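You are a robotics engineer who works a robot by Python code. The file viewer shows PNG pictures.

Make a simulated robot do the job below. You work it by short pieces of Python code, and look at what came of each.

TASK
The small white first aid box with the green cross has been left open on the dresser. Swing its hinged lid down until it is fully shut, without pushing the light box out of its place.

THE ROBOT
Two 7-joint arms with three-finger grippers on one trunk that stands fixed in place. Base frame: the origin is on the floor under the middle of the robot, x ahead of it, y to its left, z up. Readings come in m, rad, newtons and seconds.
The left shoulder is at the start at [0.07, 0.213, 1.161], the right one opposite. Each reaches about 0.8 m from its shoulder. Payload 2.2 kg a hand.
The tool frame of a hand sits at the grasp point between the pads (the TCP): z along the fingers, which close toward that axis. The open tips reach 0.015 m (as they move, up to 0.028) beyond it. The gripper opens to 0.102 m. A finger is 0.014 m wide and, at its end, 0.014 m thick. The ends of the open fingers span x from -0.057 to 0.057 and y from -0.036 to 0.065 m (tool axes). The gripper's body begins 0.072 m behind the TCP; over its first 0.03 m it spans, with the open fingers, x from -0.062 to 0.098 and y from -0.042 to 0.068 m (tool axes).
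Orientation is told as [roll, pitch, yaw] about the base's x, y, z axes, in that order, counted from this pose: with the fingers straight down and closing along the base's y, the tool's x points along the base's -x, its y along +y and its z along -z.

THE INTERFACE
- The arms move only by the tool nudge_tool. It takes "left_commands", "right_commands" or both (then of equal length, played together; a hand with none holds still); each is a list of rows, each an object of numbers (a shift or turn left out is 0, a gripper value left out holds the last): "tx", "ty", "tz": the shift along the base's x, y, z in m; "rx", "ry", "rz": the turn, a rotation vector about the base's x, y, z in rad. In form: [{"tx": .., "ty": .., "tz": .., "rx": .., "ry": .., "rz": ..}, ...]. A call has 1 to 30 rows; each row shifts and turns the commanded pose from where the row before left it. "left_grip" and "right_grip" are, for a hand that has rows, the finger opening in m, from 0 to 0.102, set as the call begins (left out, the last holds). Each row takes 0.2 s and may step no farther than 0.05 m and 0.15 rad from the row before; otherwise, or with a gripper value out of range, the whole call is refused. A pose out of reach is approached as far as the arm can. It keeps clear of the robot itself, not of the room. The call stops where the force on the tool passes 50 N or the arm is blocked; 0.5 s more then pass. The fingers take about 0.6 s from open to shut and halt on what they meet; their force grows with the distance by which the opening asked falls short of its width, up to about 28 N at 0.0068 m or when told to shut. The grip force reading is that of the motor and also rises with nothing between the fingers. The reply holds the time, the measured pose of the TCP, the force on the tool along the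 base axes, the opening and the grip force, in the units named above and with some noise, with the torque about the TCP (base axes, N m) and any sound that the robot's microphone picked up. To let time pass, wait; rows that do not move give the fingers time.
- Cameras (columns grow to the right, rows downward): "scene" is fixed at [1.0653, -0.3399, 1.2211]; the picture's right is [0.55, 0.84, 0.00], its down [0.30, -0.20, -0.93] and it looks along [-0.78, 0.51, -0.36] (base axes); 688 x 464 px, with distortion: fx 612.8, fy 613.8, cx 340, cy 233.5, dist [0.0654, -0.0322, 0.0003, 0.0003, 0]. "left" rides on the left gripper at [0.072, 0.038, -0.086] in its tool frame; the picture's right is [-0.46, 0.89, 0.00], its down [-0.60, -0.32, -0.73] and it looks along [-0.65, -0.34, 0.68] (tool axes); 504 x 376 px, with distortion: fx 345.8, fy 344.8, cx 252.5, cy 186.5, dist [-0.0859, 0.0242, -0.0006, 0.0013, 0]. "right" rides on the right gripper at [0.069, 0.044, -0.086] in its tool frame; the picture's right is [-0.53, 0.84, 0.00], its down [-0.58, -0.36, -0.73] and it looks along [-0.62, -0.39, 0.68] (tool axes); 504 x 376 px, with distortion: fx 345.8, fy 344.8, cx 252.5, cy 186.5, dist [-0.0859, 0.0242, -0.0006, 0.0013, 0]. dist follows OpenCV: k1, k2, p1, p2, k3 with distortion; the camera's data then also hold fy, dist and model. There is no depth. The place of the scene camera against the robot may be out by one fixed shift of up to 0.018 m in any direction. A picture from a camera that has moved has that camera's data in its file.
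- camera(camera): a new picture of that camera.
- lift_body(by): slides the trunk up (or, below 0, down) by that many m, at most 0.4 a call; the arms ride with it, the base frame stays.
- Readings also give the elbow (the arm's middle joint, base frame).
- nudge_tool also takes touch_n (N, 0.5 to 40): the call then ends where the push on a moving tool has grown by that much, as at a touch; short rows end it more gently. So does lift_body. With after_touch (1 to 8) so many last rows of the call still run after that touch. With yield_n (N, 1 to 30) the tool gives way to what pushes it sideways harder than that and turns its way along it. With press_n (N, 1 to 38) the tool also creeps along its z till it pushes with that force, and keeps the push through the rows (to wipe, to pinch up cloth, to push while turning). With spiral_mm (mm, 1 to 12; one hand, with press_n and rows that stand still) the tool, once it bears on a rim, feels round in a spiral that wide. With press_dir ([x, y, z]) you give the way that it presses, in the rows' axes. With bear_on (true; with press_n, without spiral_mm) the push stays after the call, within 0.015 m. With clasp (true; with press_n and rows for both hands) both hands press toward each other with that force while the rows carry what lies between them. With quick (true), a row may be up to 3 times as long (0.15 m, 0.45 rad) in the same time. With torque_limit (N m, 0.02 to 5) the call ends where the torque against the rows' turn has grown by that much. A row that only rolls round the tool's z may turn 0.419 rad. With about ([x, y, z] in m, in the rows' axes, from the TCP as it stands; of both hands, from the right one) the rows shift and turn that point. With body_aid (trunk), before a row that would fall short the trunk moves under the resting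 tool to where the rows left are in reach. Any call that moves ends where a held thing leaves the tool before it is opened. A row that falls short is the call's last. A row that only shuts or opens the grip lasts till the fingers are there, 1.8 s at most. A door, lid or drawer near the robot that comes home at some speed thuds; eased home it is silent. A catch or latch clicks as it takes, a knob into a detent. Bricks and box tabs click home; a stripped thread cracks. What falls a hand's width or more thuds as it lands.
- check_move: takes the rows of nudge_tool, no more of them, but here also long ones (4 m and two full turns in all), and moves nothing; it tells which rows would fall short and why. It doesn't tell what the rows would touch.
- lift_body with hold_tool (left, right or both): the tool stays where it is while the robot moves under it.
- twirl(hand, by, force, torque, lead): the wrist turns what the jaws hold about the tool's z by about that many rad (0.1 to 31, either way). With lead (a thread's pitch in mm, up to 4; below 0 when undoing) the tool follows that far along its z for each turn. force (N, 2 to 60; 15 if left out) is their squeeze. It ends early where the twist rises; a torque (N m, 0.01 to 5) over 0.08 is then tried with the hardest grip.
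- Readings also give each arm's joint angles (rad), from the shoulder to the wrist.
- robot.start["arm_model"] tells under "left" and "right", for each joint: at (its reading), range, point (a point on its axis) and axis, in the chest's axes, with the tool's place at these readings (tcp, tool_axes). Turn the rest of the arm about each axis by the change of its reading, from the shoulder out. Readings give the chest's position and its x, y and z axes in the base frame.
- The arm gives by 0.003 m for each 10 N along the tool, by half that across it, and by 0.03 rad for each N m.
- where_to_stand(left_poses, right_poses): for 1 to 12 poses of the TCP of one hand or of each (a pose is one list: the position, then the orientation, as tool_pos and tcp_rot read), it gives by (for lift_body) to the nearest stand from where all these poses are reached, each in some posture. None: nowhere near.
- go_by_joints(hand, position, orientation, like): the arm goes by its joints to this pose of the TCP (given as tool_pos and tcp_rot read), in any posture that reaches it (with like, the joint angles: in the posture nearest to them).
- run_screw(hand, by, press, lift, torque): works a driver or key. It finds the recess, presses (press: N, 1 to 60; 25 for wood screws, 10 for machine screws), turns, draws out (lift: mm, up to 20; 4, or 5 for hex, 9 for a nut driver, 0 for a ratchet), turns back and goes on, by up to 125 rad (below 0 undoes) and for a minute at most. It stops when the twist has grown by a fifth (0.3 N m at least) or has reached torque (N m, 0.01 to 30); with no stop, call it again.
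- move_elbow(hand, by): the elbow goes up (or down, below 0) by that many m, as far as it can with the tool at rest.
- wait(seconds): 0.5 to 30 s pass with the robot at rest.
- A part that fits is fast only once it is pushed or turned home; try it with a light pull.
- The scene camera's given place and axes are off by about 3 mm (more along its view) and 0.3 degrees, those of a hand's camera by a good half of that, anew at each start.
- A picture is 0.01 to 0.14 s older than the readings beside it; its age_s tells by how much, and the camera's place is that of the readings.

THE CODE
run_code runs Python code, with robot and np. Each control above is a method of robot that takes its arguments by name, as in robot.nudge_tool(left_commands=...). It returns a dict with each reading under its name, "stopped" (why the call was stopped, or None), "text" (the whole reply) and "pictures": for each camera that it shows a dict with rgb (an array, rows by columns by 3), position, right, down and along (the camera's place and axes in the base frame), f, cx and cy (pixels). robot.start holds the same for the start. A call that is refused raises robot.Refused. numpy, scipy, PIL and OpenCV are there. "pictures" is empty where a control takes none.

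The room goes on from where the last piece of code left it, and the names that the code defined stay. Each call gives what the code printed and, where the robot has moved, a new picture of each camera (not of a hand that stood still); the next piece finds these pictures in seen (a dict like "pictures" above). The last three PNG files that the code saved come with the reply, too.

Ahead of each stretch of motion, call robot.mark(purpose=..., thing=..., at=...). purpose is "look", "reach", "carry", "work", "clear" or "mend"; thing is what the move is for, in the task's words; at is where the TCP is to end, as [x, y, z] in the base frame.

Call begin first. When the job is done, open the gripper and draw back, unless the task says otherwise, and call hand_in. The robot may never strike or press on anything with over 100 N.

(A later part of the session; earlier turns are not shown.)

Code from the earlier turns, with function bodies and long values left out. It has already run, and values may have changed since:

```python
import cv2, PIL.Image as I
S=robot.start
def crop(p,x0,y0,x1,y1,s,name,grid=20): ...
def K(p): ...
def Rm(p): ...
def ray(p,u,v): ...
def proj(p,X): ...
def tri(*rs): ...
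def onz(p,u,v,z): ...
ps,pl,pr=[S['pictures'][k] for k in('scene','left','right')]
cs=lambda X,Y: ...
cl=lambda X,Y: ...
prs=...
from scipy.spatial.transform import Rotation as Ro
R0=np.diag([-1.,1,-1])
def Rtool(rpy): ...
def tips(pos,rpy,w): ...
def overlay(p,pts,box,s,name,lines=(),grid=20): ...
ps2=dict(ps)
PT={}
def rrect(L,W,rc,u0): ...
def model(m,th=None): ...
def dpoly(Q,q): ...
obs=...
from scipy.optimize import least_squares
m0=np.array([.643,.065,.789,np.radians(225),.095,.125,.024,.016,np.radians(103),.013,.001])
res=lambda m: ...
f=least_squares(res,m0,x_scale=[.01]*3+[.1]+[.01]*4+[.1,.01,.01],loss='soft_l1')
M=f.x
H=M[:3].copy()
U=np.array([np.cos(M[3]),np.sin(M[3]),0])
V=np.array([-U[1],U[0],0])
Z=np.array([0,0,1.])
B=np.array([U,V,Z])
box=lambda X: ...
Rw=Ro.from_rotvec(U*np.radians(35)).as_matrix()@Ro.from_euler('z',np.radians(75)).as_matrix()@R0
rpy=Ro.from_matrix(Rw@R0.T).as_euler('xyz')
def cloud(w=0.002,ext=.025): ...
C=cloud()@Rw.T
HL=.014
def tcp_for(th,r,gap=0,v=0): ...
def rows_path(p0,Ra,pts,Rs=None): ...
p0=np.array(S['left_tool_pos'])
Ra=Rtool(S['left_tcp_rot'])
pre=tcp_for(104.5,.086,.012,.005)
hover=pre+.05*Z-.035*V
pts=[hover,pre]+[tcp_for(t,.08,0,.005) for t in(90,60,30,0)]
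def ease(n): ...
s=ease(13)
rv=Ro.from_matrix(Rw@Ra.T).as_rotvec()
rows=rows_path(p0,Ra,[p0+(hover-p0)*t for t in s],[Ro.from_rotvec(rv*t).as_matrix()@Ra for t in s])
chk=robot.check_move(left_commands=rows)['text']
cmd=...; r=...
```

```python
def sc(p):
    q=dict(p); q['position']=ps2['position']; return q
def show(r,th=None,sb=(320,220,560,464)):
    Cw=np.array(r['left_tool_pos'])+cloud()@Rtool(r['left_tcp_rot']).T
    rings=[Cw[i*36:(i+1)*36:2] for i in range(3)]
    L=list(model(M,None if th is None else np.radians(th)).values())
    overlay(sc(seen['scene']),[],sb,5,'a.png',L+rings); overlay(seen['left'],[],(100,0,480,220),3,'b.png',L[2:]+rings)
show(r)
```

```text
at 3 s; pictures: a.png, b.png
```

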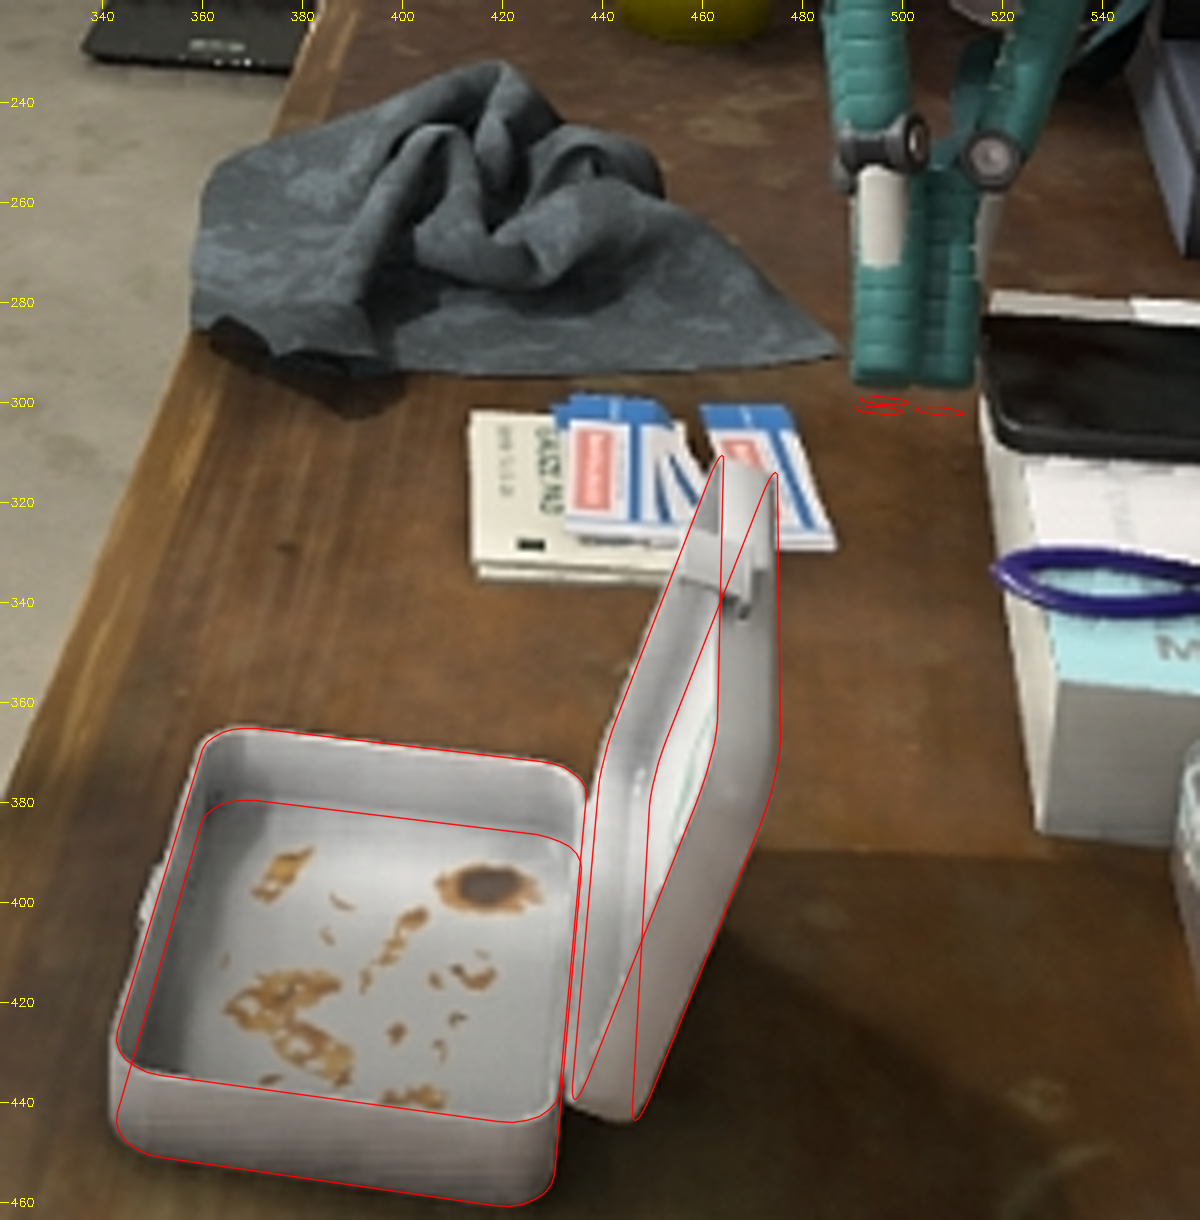

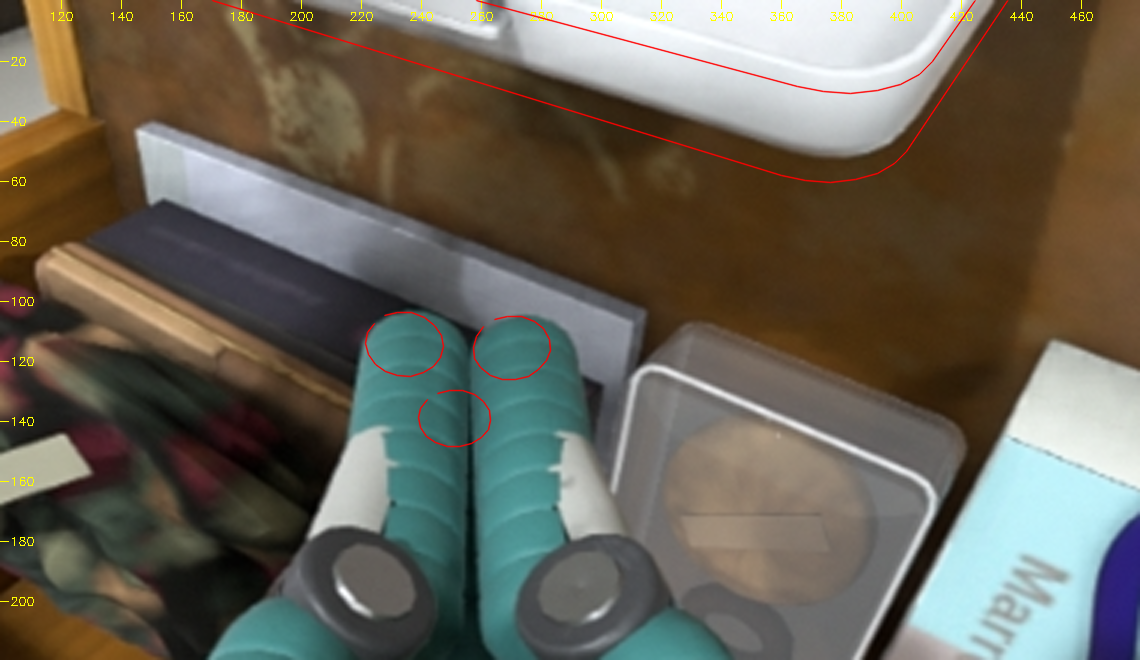

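```python
pl2=seen['left']; c3=lambda X,Y:(100+X/3-.5,Y/3-.5)
obs3=[(pl2,'ltop',[c3(*x) for x in[(400,25),(600,88),(760,140),(835,157),(890,140)]]),(pl2,'lrim',[c3(*x) for x in[(620,22),(760,63),(850,80),(915,60),(955,10)]])]
base=np.array(ps['position'])
def res2(x):
    ps2['position']=base+x[11:14]; m=x[:11]; mm=model(m)
    e=[dpoly(proj(p,mm[k]),np.array(q))*(0.3 if p is pl2 else 1) for p,k,qs in obs+obs3 for q in qs]
    tip=np.array(r['left_tool_pos'])+Rtool(r['left_tcp_rot'])[:,2]*.0235
    e+=list((proj(ps2,tip)[0]-[500.5,296.5])*.7); e+=list(x[11:13]/.003)
    return np.array(e)
f=least_squares(res2,np.r_[M,0,0,-.007],x_scale=[.01]*3+[.1]+[.01]*4+[.1]+[.01]*5,loss='soft_l1'); print(res2(f.x).std())
M=f.x[:11]; np.set_printoptions(suppress=True); print(f.x.round(4),np.degrees(M[[3,8]]))
H=M[:3].copy(); C=cloud(ext=.0235)@Rw.T
show(r)
```

```text
0.4819019404376695
[ 0.6447  0.0653  0.7848  3.9317  0.0929  0.1328  0.0206  0.0125  1.8288
  0.0113  0.0021  0.002  -0.0002 -0.0095] [225.2683387  104.78380428]
at 3 s; pictures: a.png, b.png
```

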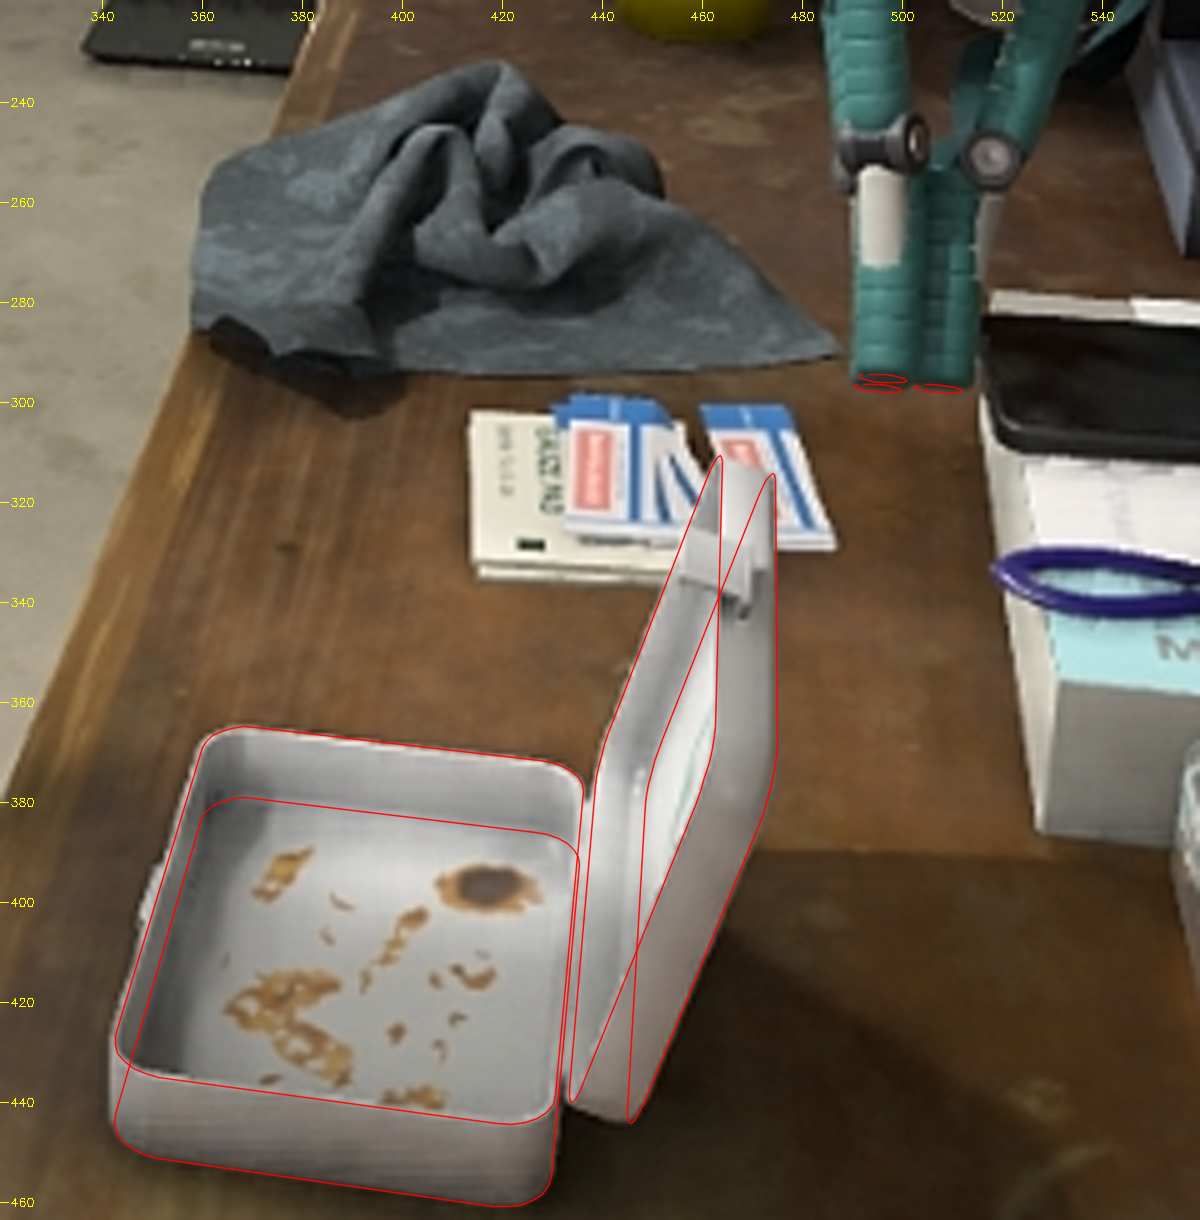

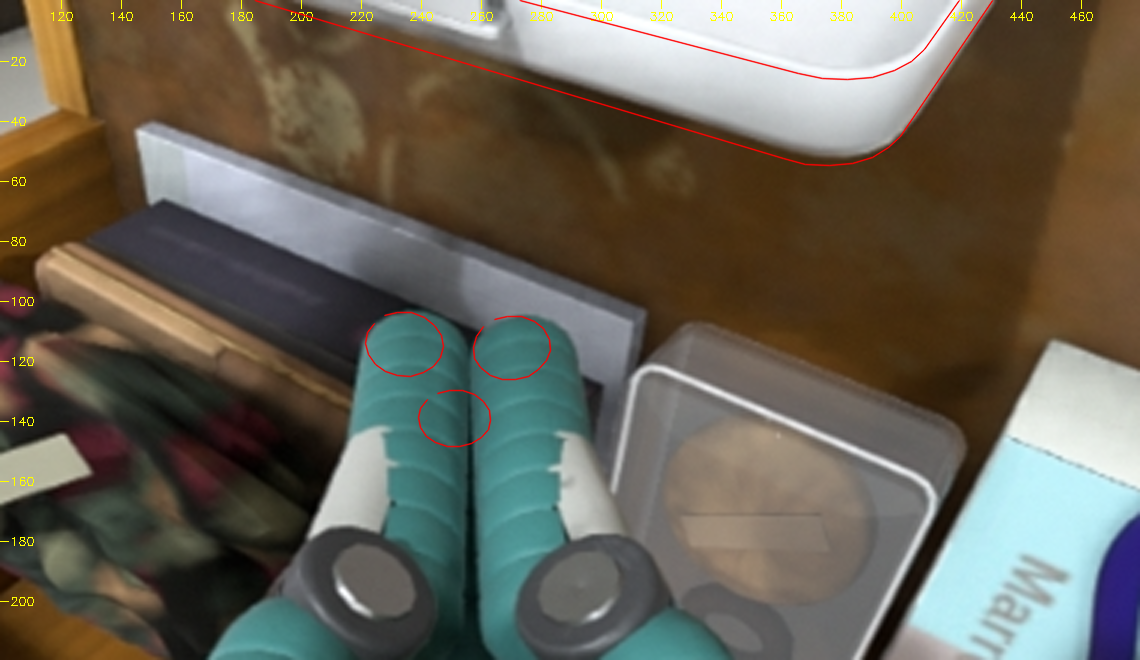

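```python
HL=.0135
rr=lambda t:np.interp(t,[0,60,104.8],[.071,.079,.088])
pre=tcp_for(104.8,.089,.010,.005)
print(box(cmd),box(pre))
pts=[cmd+(pre-cmd)*t for t in(.12,.38,.66,.88)]+[tcp_for(104.8,.089,.007,.005)]+[tcp_for(t,rr(t),0,.005) for t in(105,101,97,92,87,82,77,73,70)]
robot.mark(purpose='work',thing='lid of the first aid box',at=pts[-1].tolist())
r=robot.nudge_tool(left_commands=rows_path(cmd,Rw,pts)); cmd=pts[-1].copy(); print(r['text'],cmd)
seen={k:robot.camera(camera=k)['pictures'][k] for k in('scene','left')}
show(r,70)
```

```text
[-0.05831412 -0.04634688  0.14716349] [-0.05701983 -0.00790547  0.09541967]
time: 6.4
left_tool_pos: [0.6379, 0.0676, 0.8875]
left_tcp_rot: [-0.546, 0.293, 1.225]
left_wrist_force: [-0.7, -0.1, 0.1]
left_torque: [0.0, 0.04, -0.03]
left_grip_width: 0.0
left_grip_force: 28.1
left_joint angles: [1.29, 0.508, -1.436, 1.316, 1.326, -0.892, 2.11]
left_elbow: [0.3358, 0.3366, 1.0871]
right_tool_pos: [0.5557, -0.1641, 1.1185]
right_tcp_rot: [0.0, 0.0, 0.003]
right_wrist_force: [-0.6, -0.6, 0.0]
right_torque: [0.02, 0.02, 0.0]
right_grip_width: 0.0997
right_grip_force: 0.0
right_joint angles: [1.738, 0.431, -1.241, 1.154, -1.59, 1.997, -2.398]
right_elbow: [0.3491, -0.3139, 1.2178]
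left joints allow a turn about the tool's z of: [5.061, -0.873]
trunk travel left (down, up): [-0.698, 0.242]
chest position: [-0.0002, -0.001, 1.1611]
chest axes: [[1.0, 0.0, 0.0], [0.0, 1.0, 0.0], [0.0, 0.0, 1.0]] [0.63612586 0.06784947 0.88791121]
at 6 s; pictures: scene, left, a.png, b.png
```

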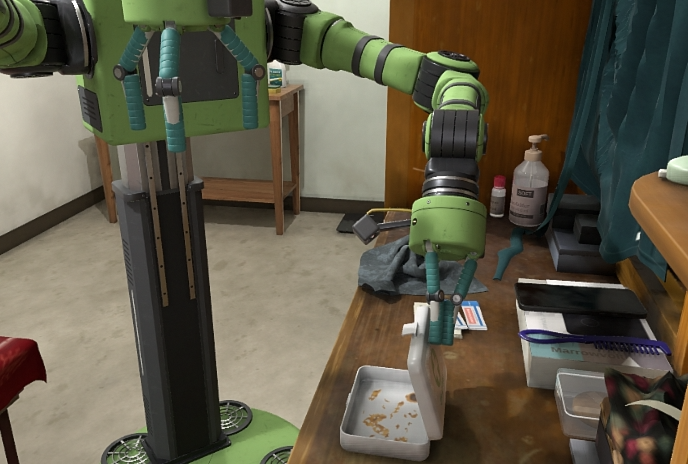

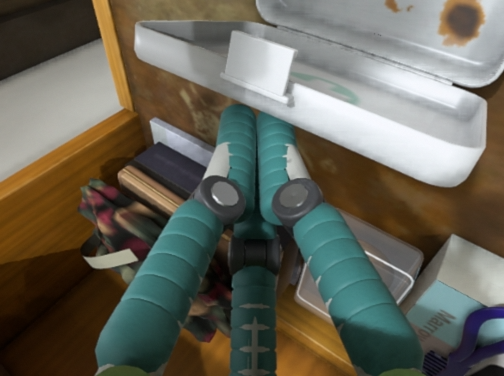

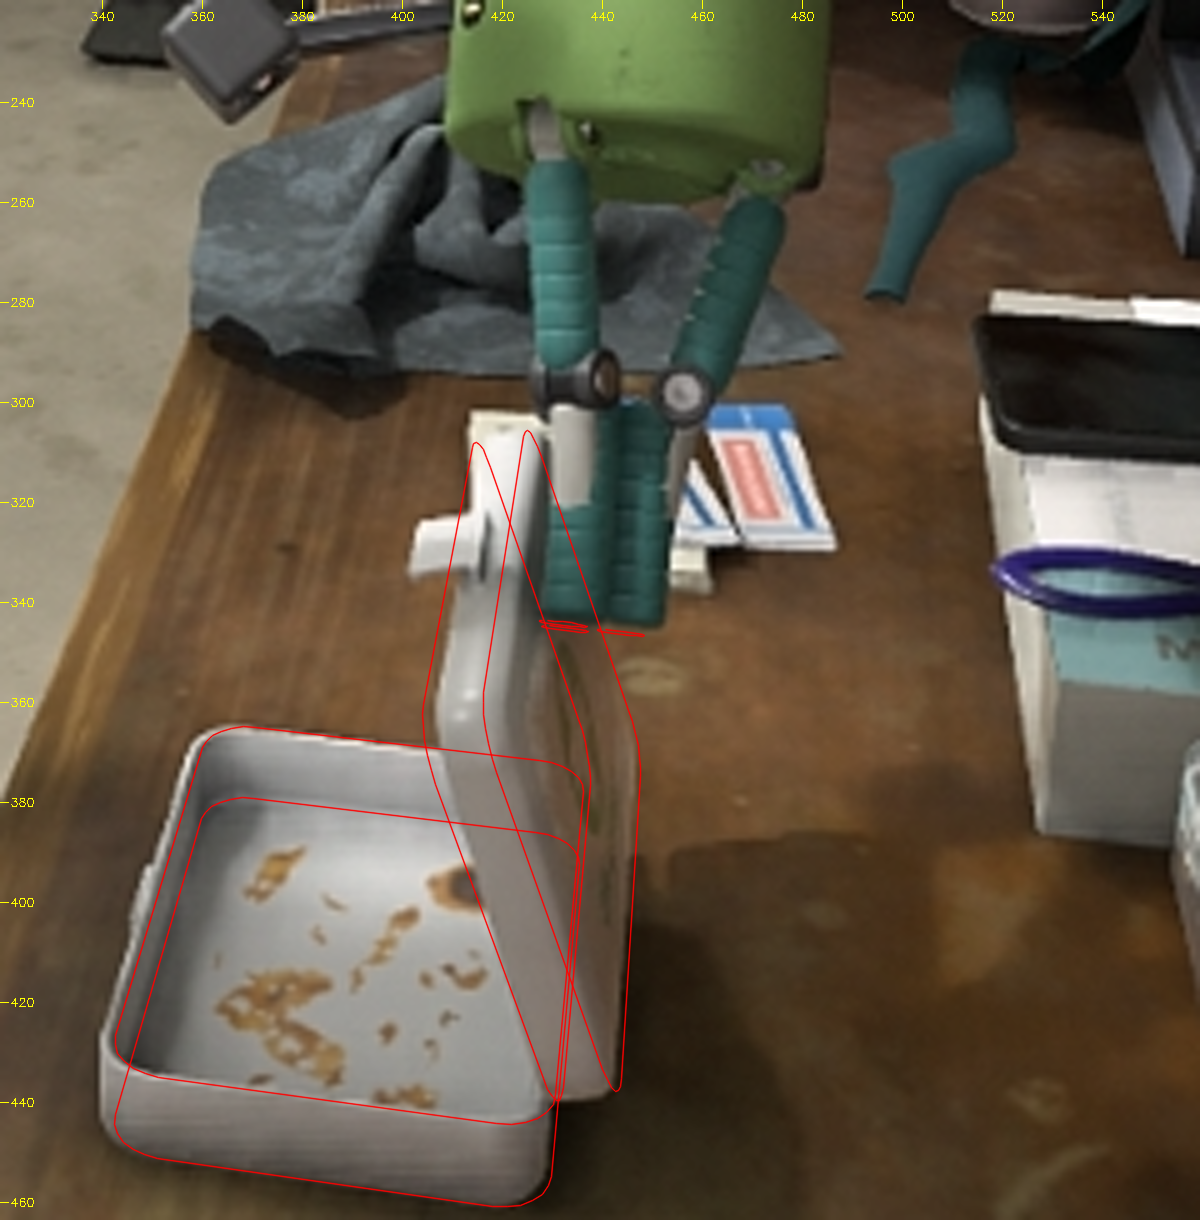

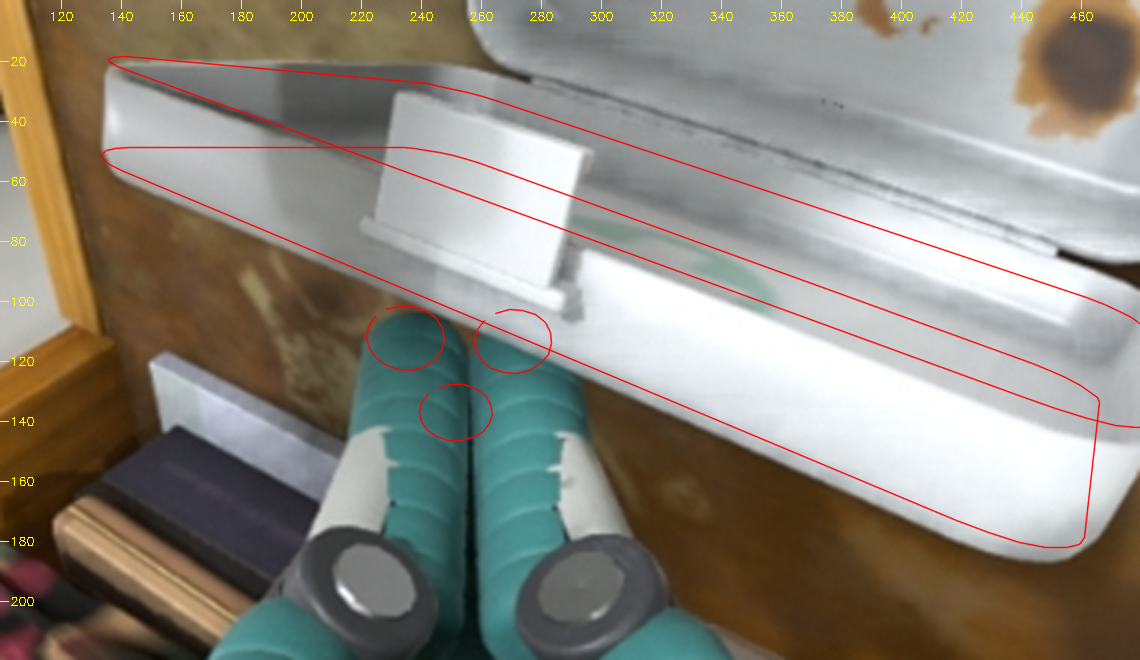

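```python
M0=M.copy(); M[:3]+=.002*U; H=M[:3].copy()
rr=lambda t:np.interp(t,[0,45,70],[.0665,.074,.0805])
pts=[tcp_for(t,rr(t),0,.005) for t in(68,64,59,54,49,44,39,34,29,24,19,15,12)]
robot.mark(purpose='work',thing='lid of the first aid box',at=pts[-1].tolist())
r=robot.nudge_tool(left_commands=rows_path(cmd,Rw,pts)); cmd=pts[-1].copy(); print(r['text'],cmd)
seen={k:robot.camera(camera=k)['pictures'][k] for k in('scene','left')}
show(r,12,(290,280,490,464))
```

```text
time: 9.7
left_tool_pos: [0.595, 0.0247, 0.8389]
left_tcp_rot: [-0.546, 0.293, 1.225]
left_wrist_force: [0.0, -1.4, 0.0]
left_torque: [0.02, 0.01, -0.01]
left_grip_width: 0.0
left_grip_force: 28.2
left_joint angles: [1.203, 0.475, -1.504, 1.449, 1.105, -0.831, 2.36]
left_elbow: [0.3343, 0.3226, 1.0616]
right_tool_pos: [0.5557, -0.164, 1.1187]
right_tcp_rot: [0.0, 0.0, 0.003]
right_wrist_force: [-0.1, -0.9, -0.4]
right_torque: [0.03, 0.01, 0.03]
right_grip_width: 0.0997
right_grip_force: 0.1
right_joint angles: [1.737, 0.431, -1.241, 1.155, -1.59, 1.997, -2.398]
right_elbow: [0.3491, -0.3139, 1.2178]
left joints allow a turn about the tool's z of: [5.585, -0.698]
trunk travel left (down, up): [-0.698, 0.242]
chest position: [0.0001, -0.0002, 1.1609]
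chest axes: [[1.0, 0.0, 0.0], [0.0, 1.0, 0.0], [0.0, 0.0, 1.0]] [0.59371387 0.02507004 0.83900258]
at 10 s; pictures: scene, left, a.png, b.png
```

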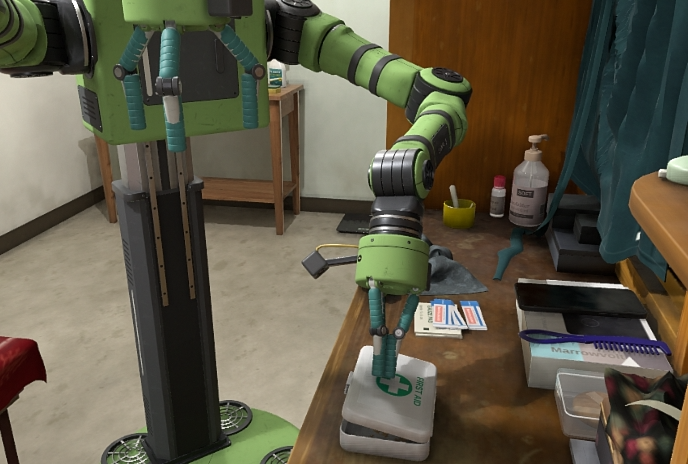

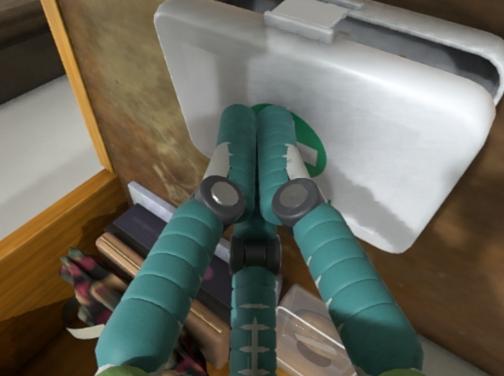

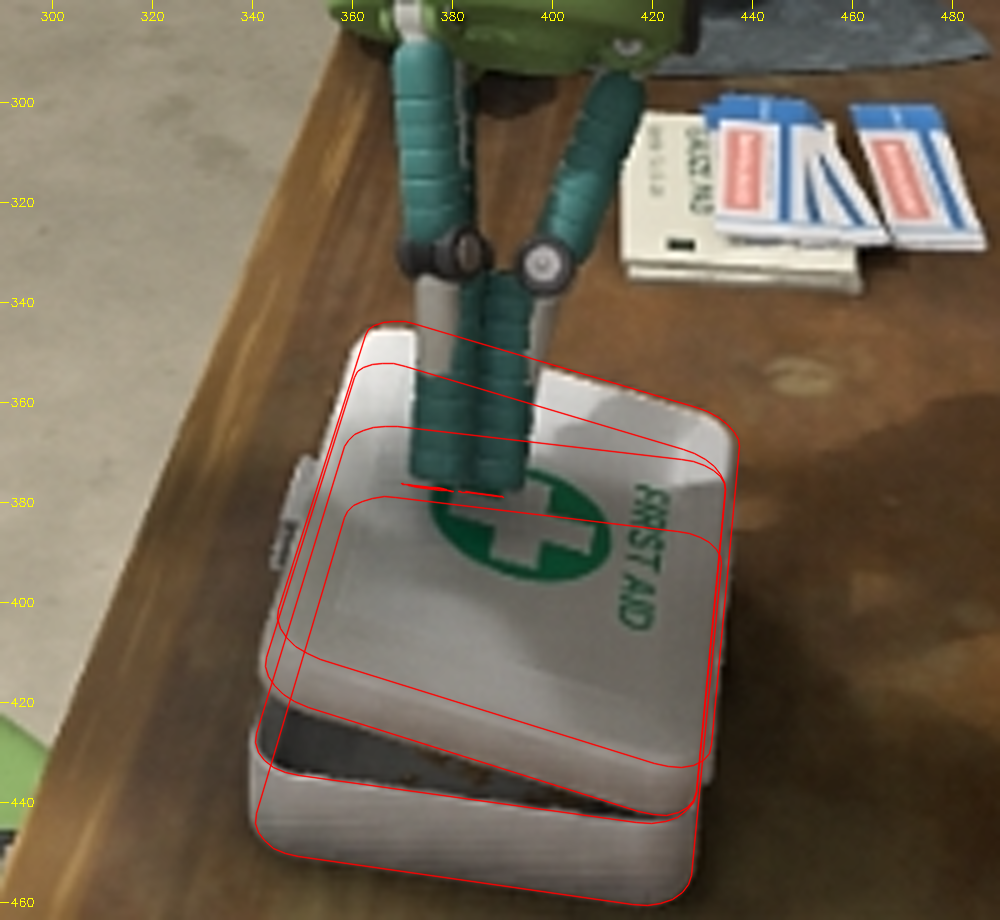

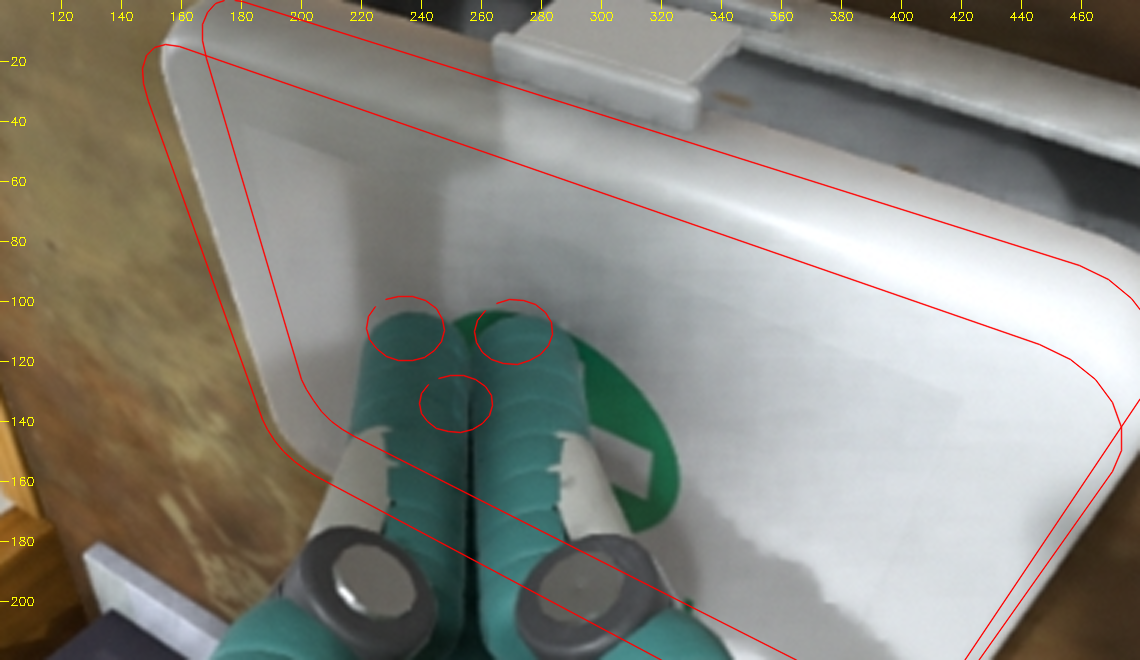

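```python
pts=[tcp_for(t,rr(t),0,.005) for t in(10,8,6,4.5,3,2,1,0)]
pts+=[pts[-1]-Z*d for d in(.001,.002,.003)]
robot.mark(purpose='work',thing='lid of the first aid box',at=pts[-1].tolist())
r=robot.nudge_tool(left_commands=rows_path(cmd,Rw,pts),touch_n=12); cmd=pts[-1].copy(); print(r['text'],r['stopped'],cmd)
seen={k:robot.camera(camera=k)['pictures'][k] for k in('scene','left')}
crop(seen['scene'],320,340,460,464,7,'a.png');crop(seen['left'],130,0,504,150,3,'b.png');
```

```text
time: 12.2
left_tool_pos: [0.592, 0.023, 0.8254]
left_tcp_rot: [-0.551, 0.294, 1.224]
left_wrist_force: [-1.4, 1.0, 6.8]
left_torque: [0.04, 0.07, -0.05]
left_grip_width: 0.0
left_grip_force: 28.1
left_joint angles: [1.176, 0.461, -1.511, 1.424, 1.084, -0.805, 2.358]
left_elbow: [0.3336, 0.3215, 1.0555]
right_tool_pos: [0.5559, -0.1637, 1.1194]
right_tcp_rot: [0.0, -0.002, 0.003]
right_wrist_force: [0.0, 0.2, -0.4]
right_torque: [0.02, 0.0, 0.03]
right_grip_width: 0.0997
right_grip_force: 0.1
right_joint angles: [1.737, 0.433, -1.241, 1.155, -1.59, 1.997, -2.398]
right_elbow: [0.3491, -0.3139, 1.2178]
left joints allow a turn about the tool's z of: [5.934, -1.396]
trunk travel left (down, up): [-0.698, 0.242]
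chest position: [-0.0015, -0.0008, 1.1619]
chest axes: [[1.0, 0.0, 0.0011], [0.0, 1.0, -0.0001], [-0.0011, 0.0001, 1.0]]
heard: click None [0.59084554 0.02217687 0.8213976 ]
at 12 s; pictures: scene, left, a.png, b.png
```

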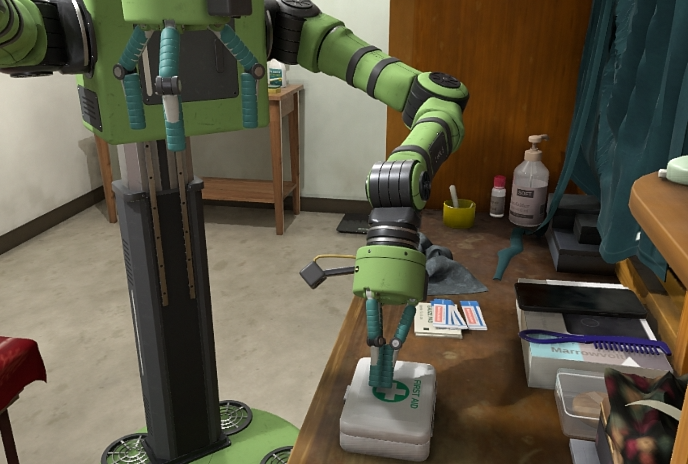

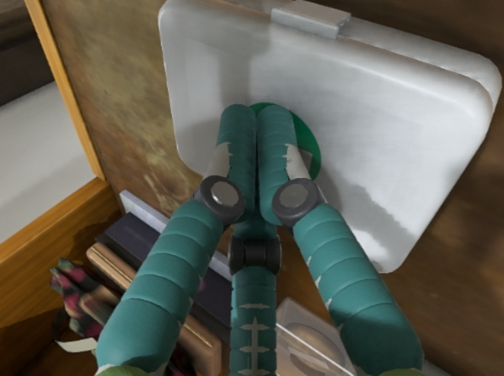

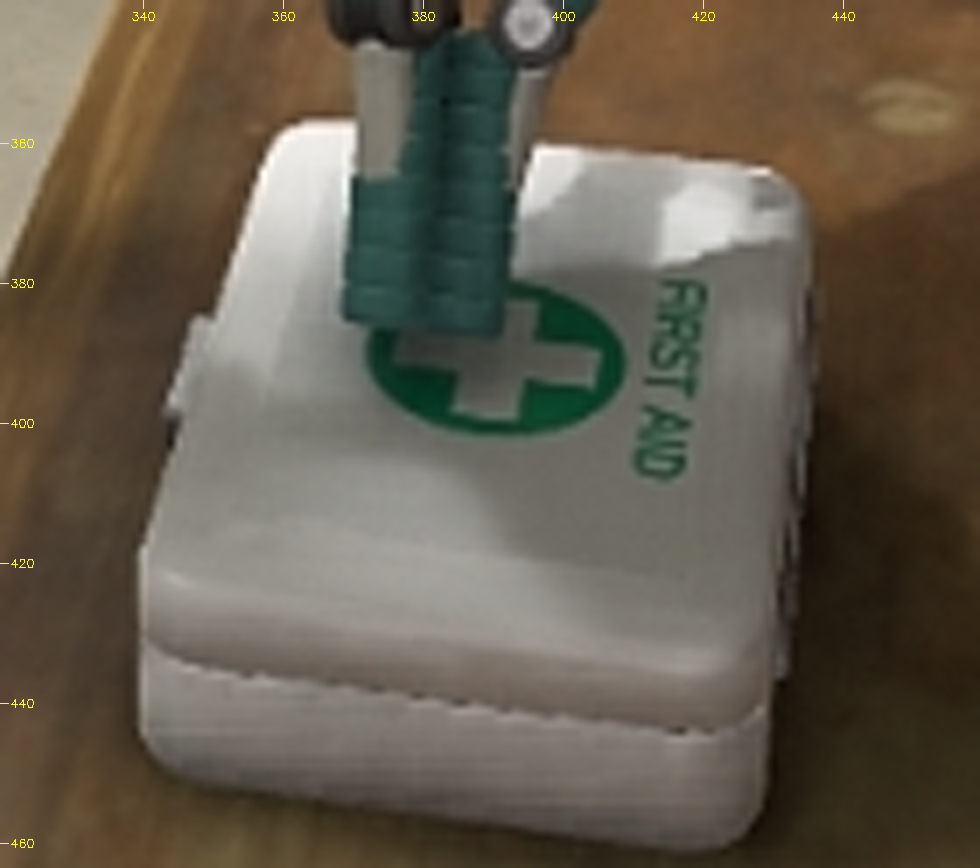

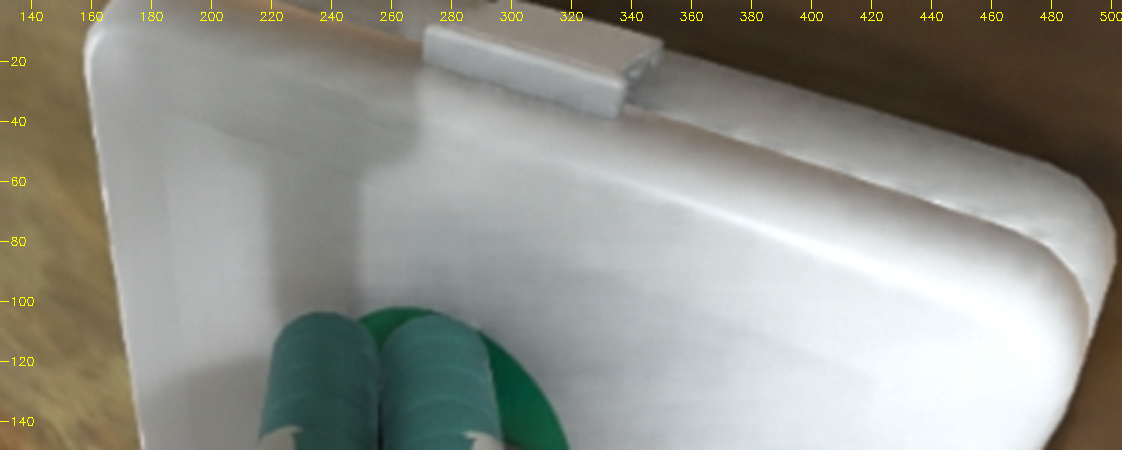

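```python
shut=seen['scene']
end=cmd+.17*Z-.07*V+.01*U
robot.mark(purpose='clear',thing='lid of the first aid box',at=end.tolist())
pts=[cmd+Z*d for d in(.005,.016,.035)]
r=robot.nudge_tool(left_commands=rows_path(cmd,Rw,pts)); cmd=pts[-1]
pts=[cmd+(end-cmd)*t for t in ease(7)]
r=robot.nudge_tool(left_commands=rows_path(cmd,Rw,pts),left_grip=.1); cmd=pts[-1]; print(r['text'])
fin=robot.camera(camera='scene')['pictures']['scene']
I.fromarray(np.hstack([crop(p,330,345,450,464,5,'a.png') for p in(ps,shut,fin)])).save('a.png')
```

```text
time: 15.3
left_tool_pos: [0.5341, 0.0643, 0.9922]
left_tcp_rot: [-0.548, 0.294, 1.224]
left_wrist_force: [0.3, 0.1, 0.4]
left_torque: [-0.02, 0.03, -0.01]
left_grip_width: 0.0972
left_grip_force: 0.1
left_joint angles: [1.44, 0.733, -1.389, 1.908, 1.274, -1.122, 2.512]
left_elbow: [0.3124, 0.3938, 1.1337]
right_tool_pos: [0.5559, -0.1633, 1.1187]
right_tcp_rot: [0.0, 0.0, 0.001]
right_wrist_force: [0.1, -0.3, 0.0]
right_torque: [-0.02, -0.03, 0.0]
right_grip_width: 0.0997
right_grip_force: 0.0
right_joint angles: [1.74, 0.431, -1.241, 1.152, -1.59, 1.998, -2.4]
right_elbow: [0.3488, -0.3154, 1.2167]
left joints allow a turn about the tool's z of: [5.585, -0.524]
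trunk travel left (down, up): [-0.698, 0.242]
chest position: [0.0003, 0.0005, 1.1601]
chest axes: [[1.0, 0.0, 0.0], [0.0, 1.0, 0.0], [0.0, 0.0, 1.0]]
at 15 s; pictures: scene, left, a.png
```

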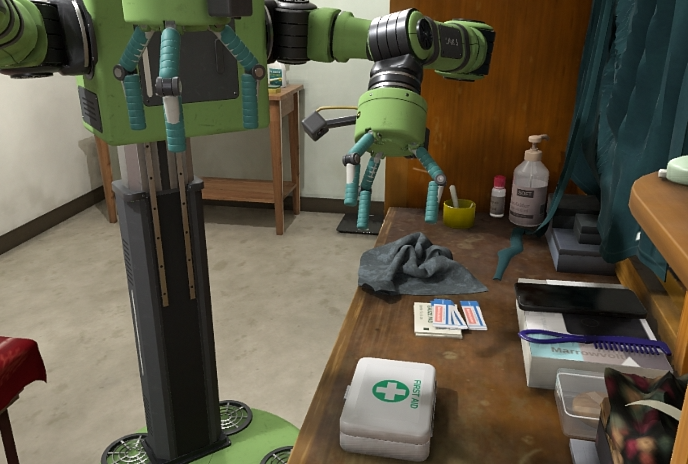

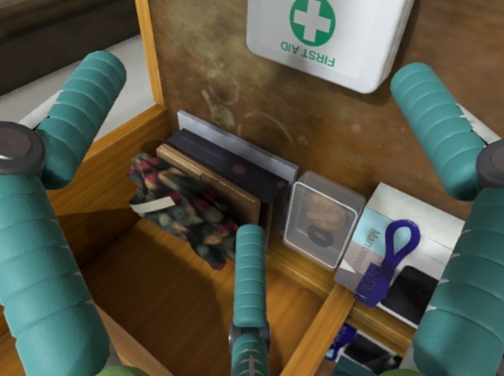

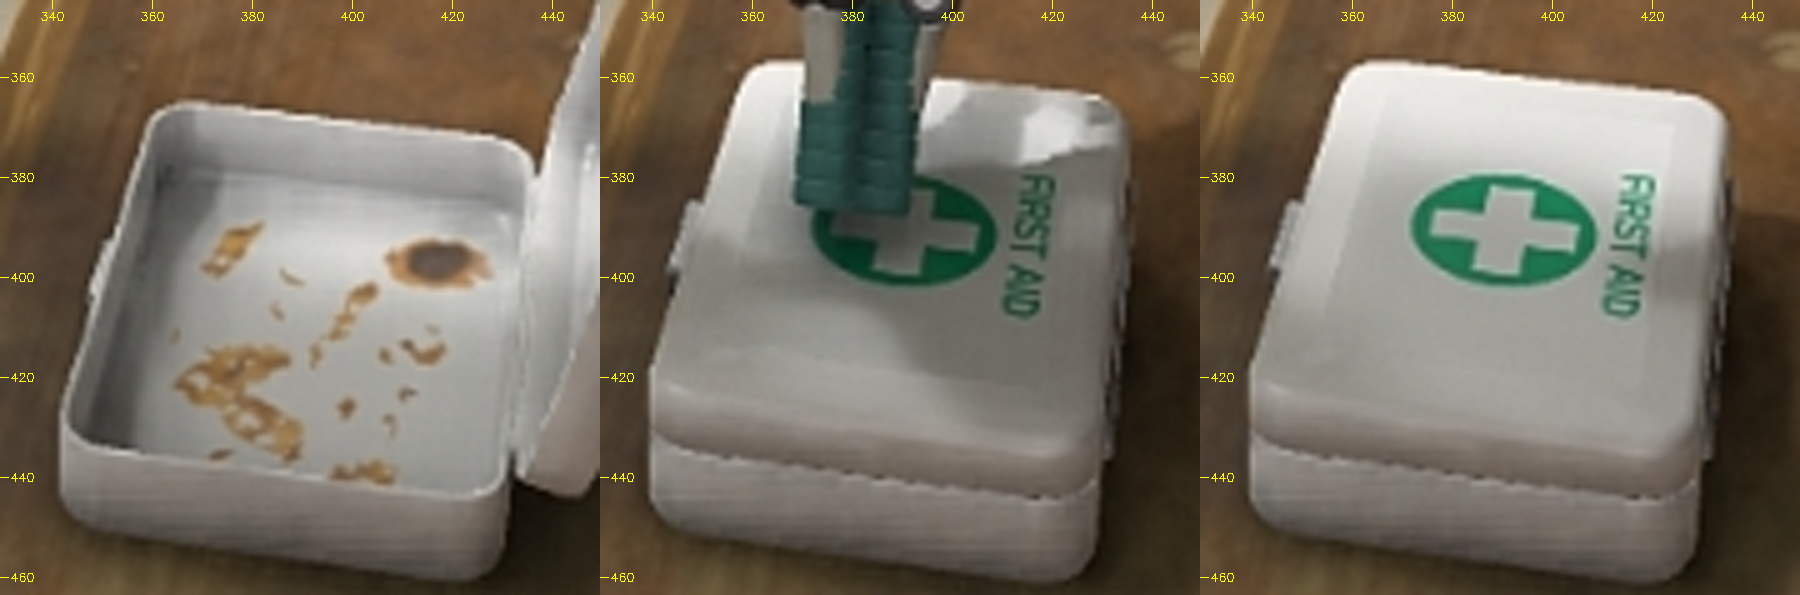

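Request:
hand_in()

```text
Handed in.
```

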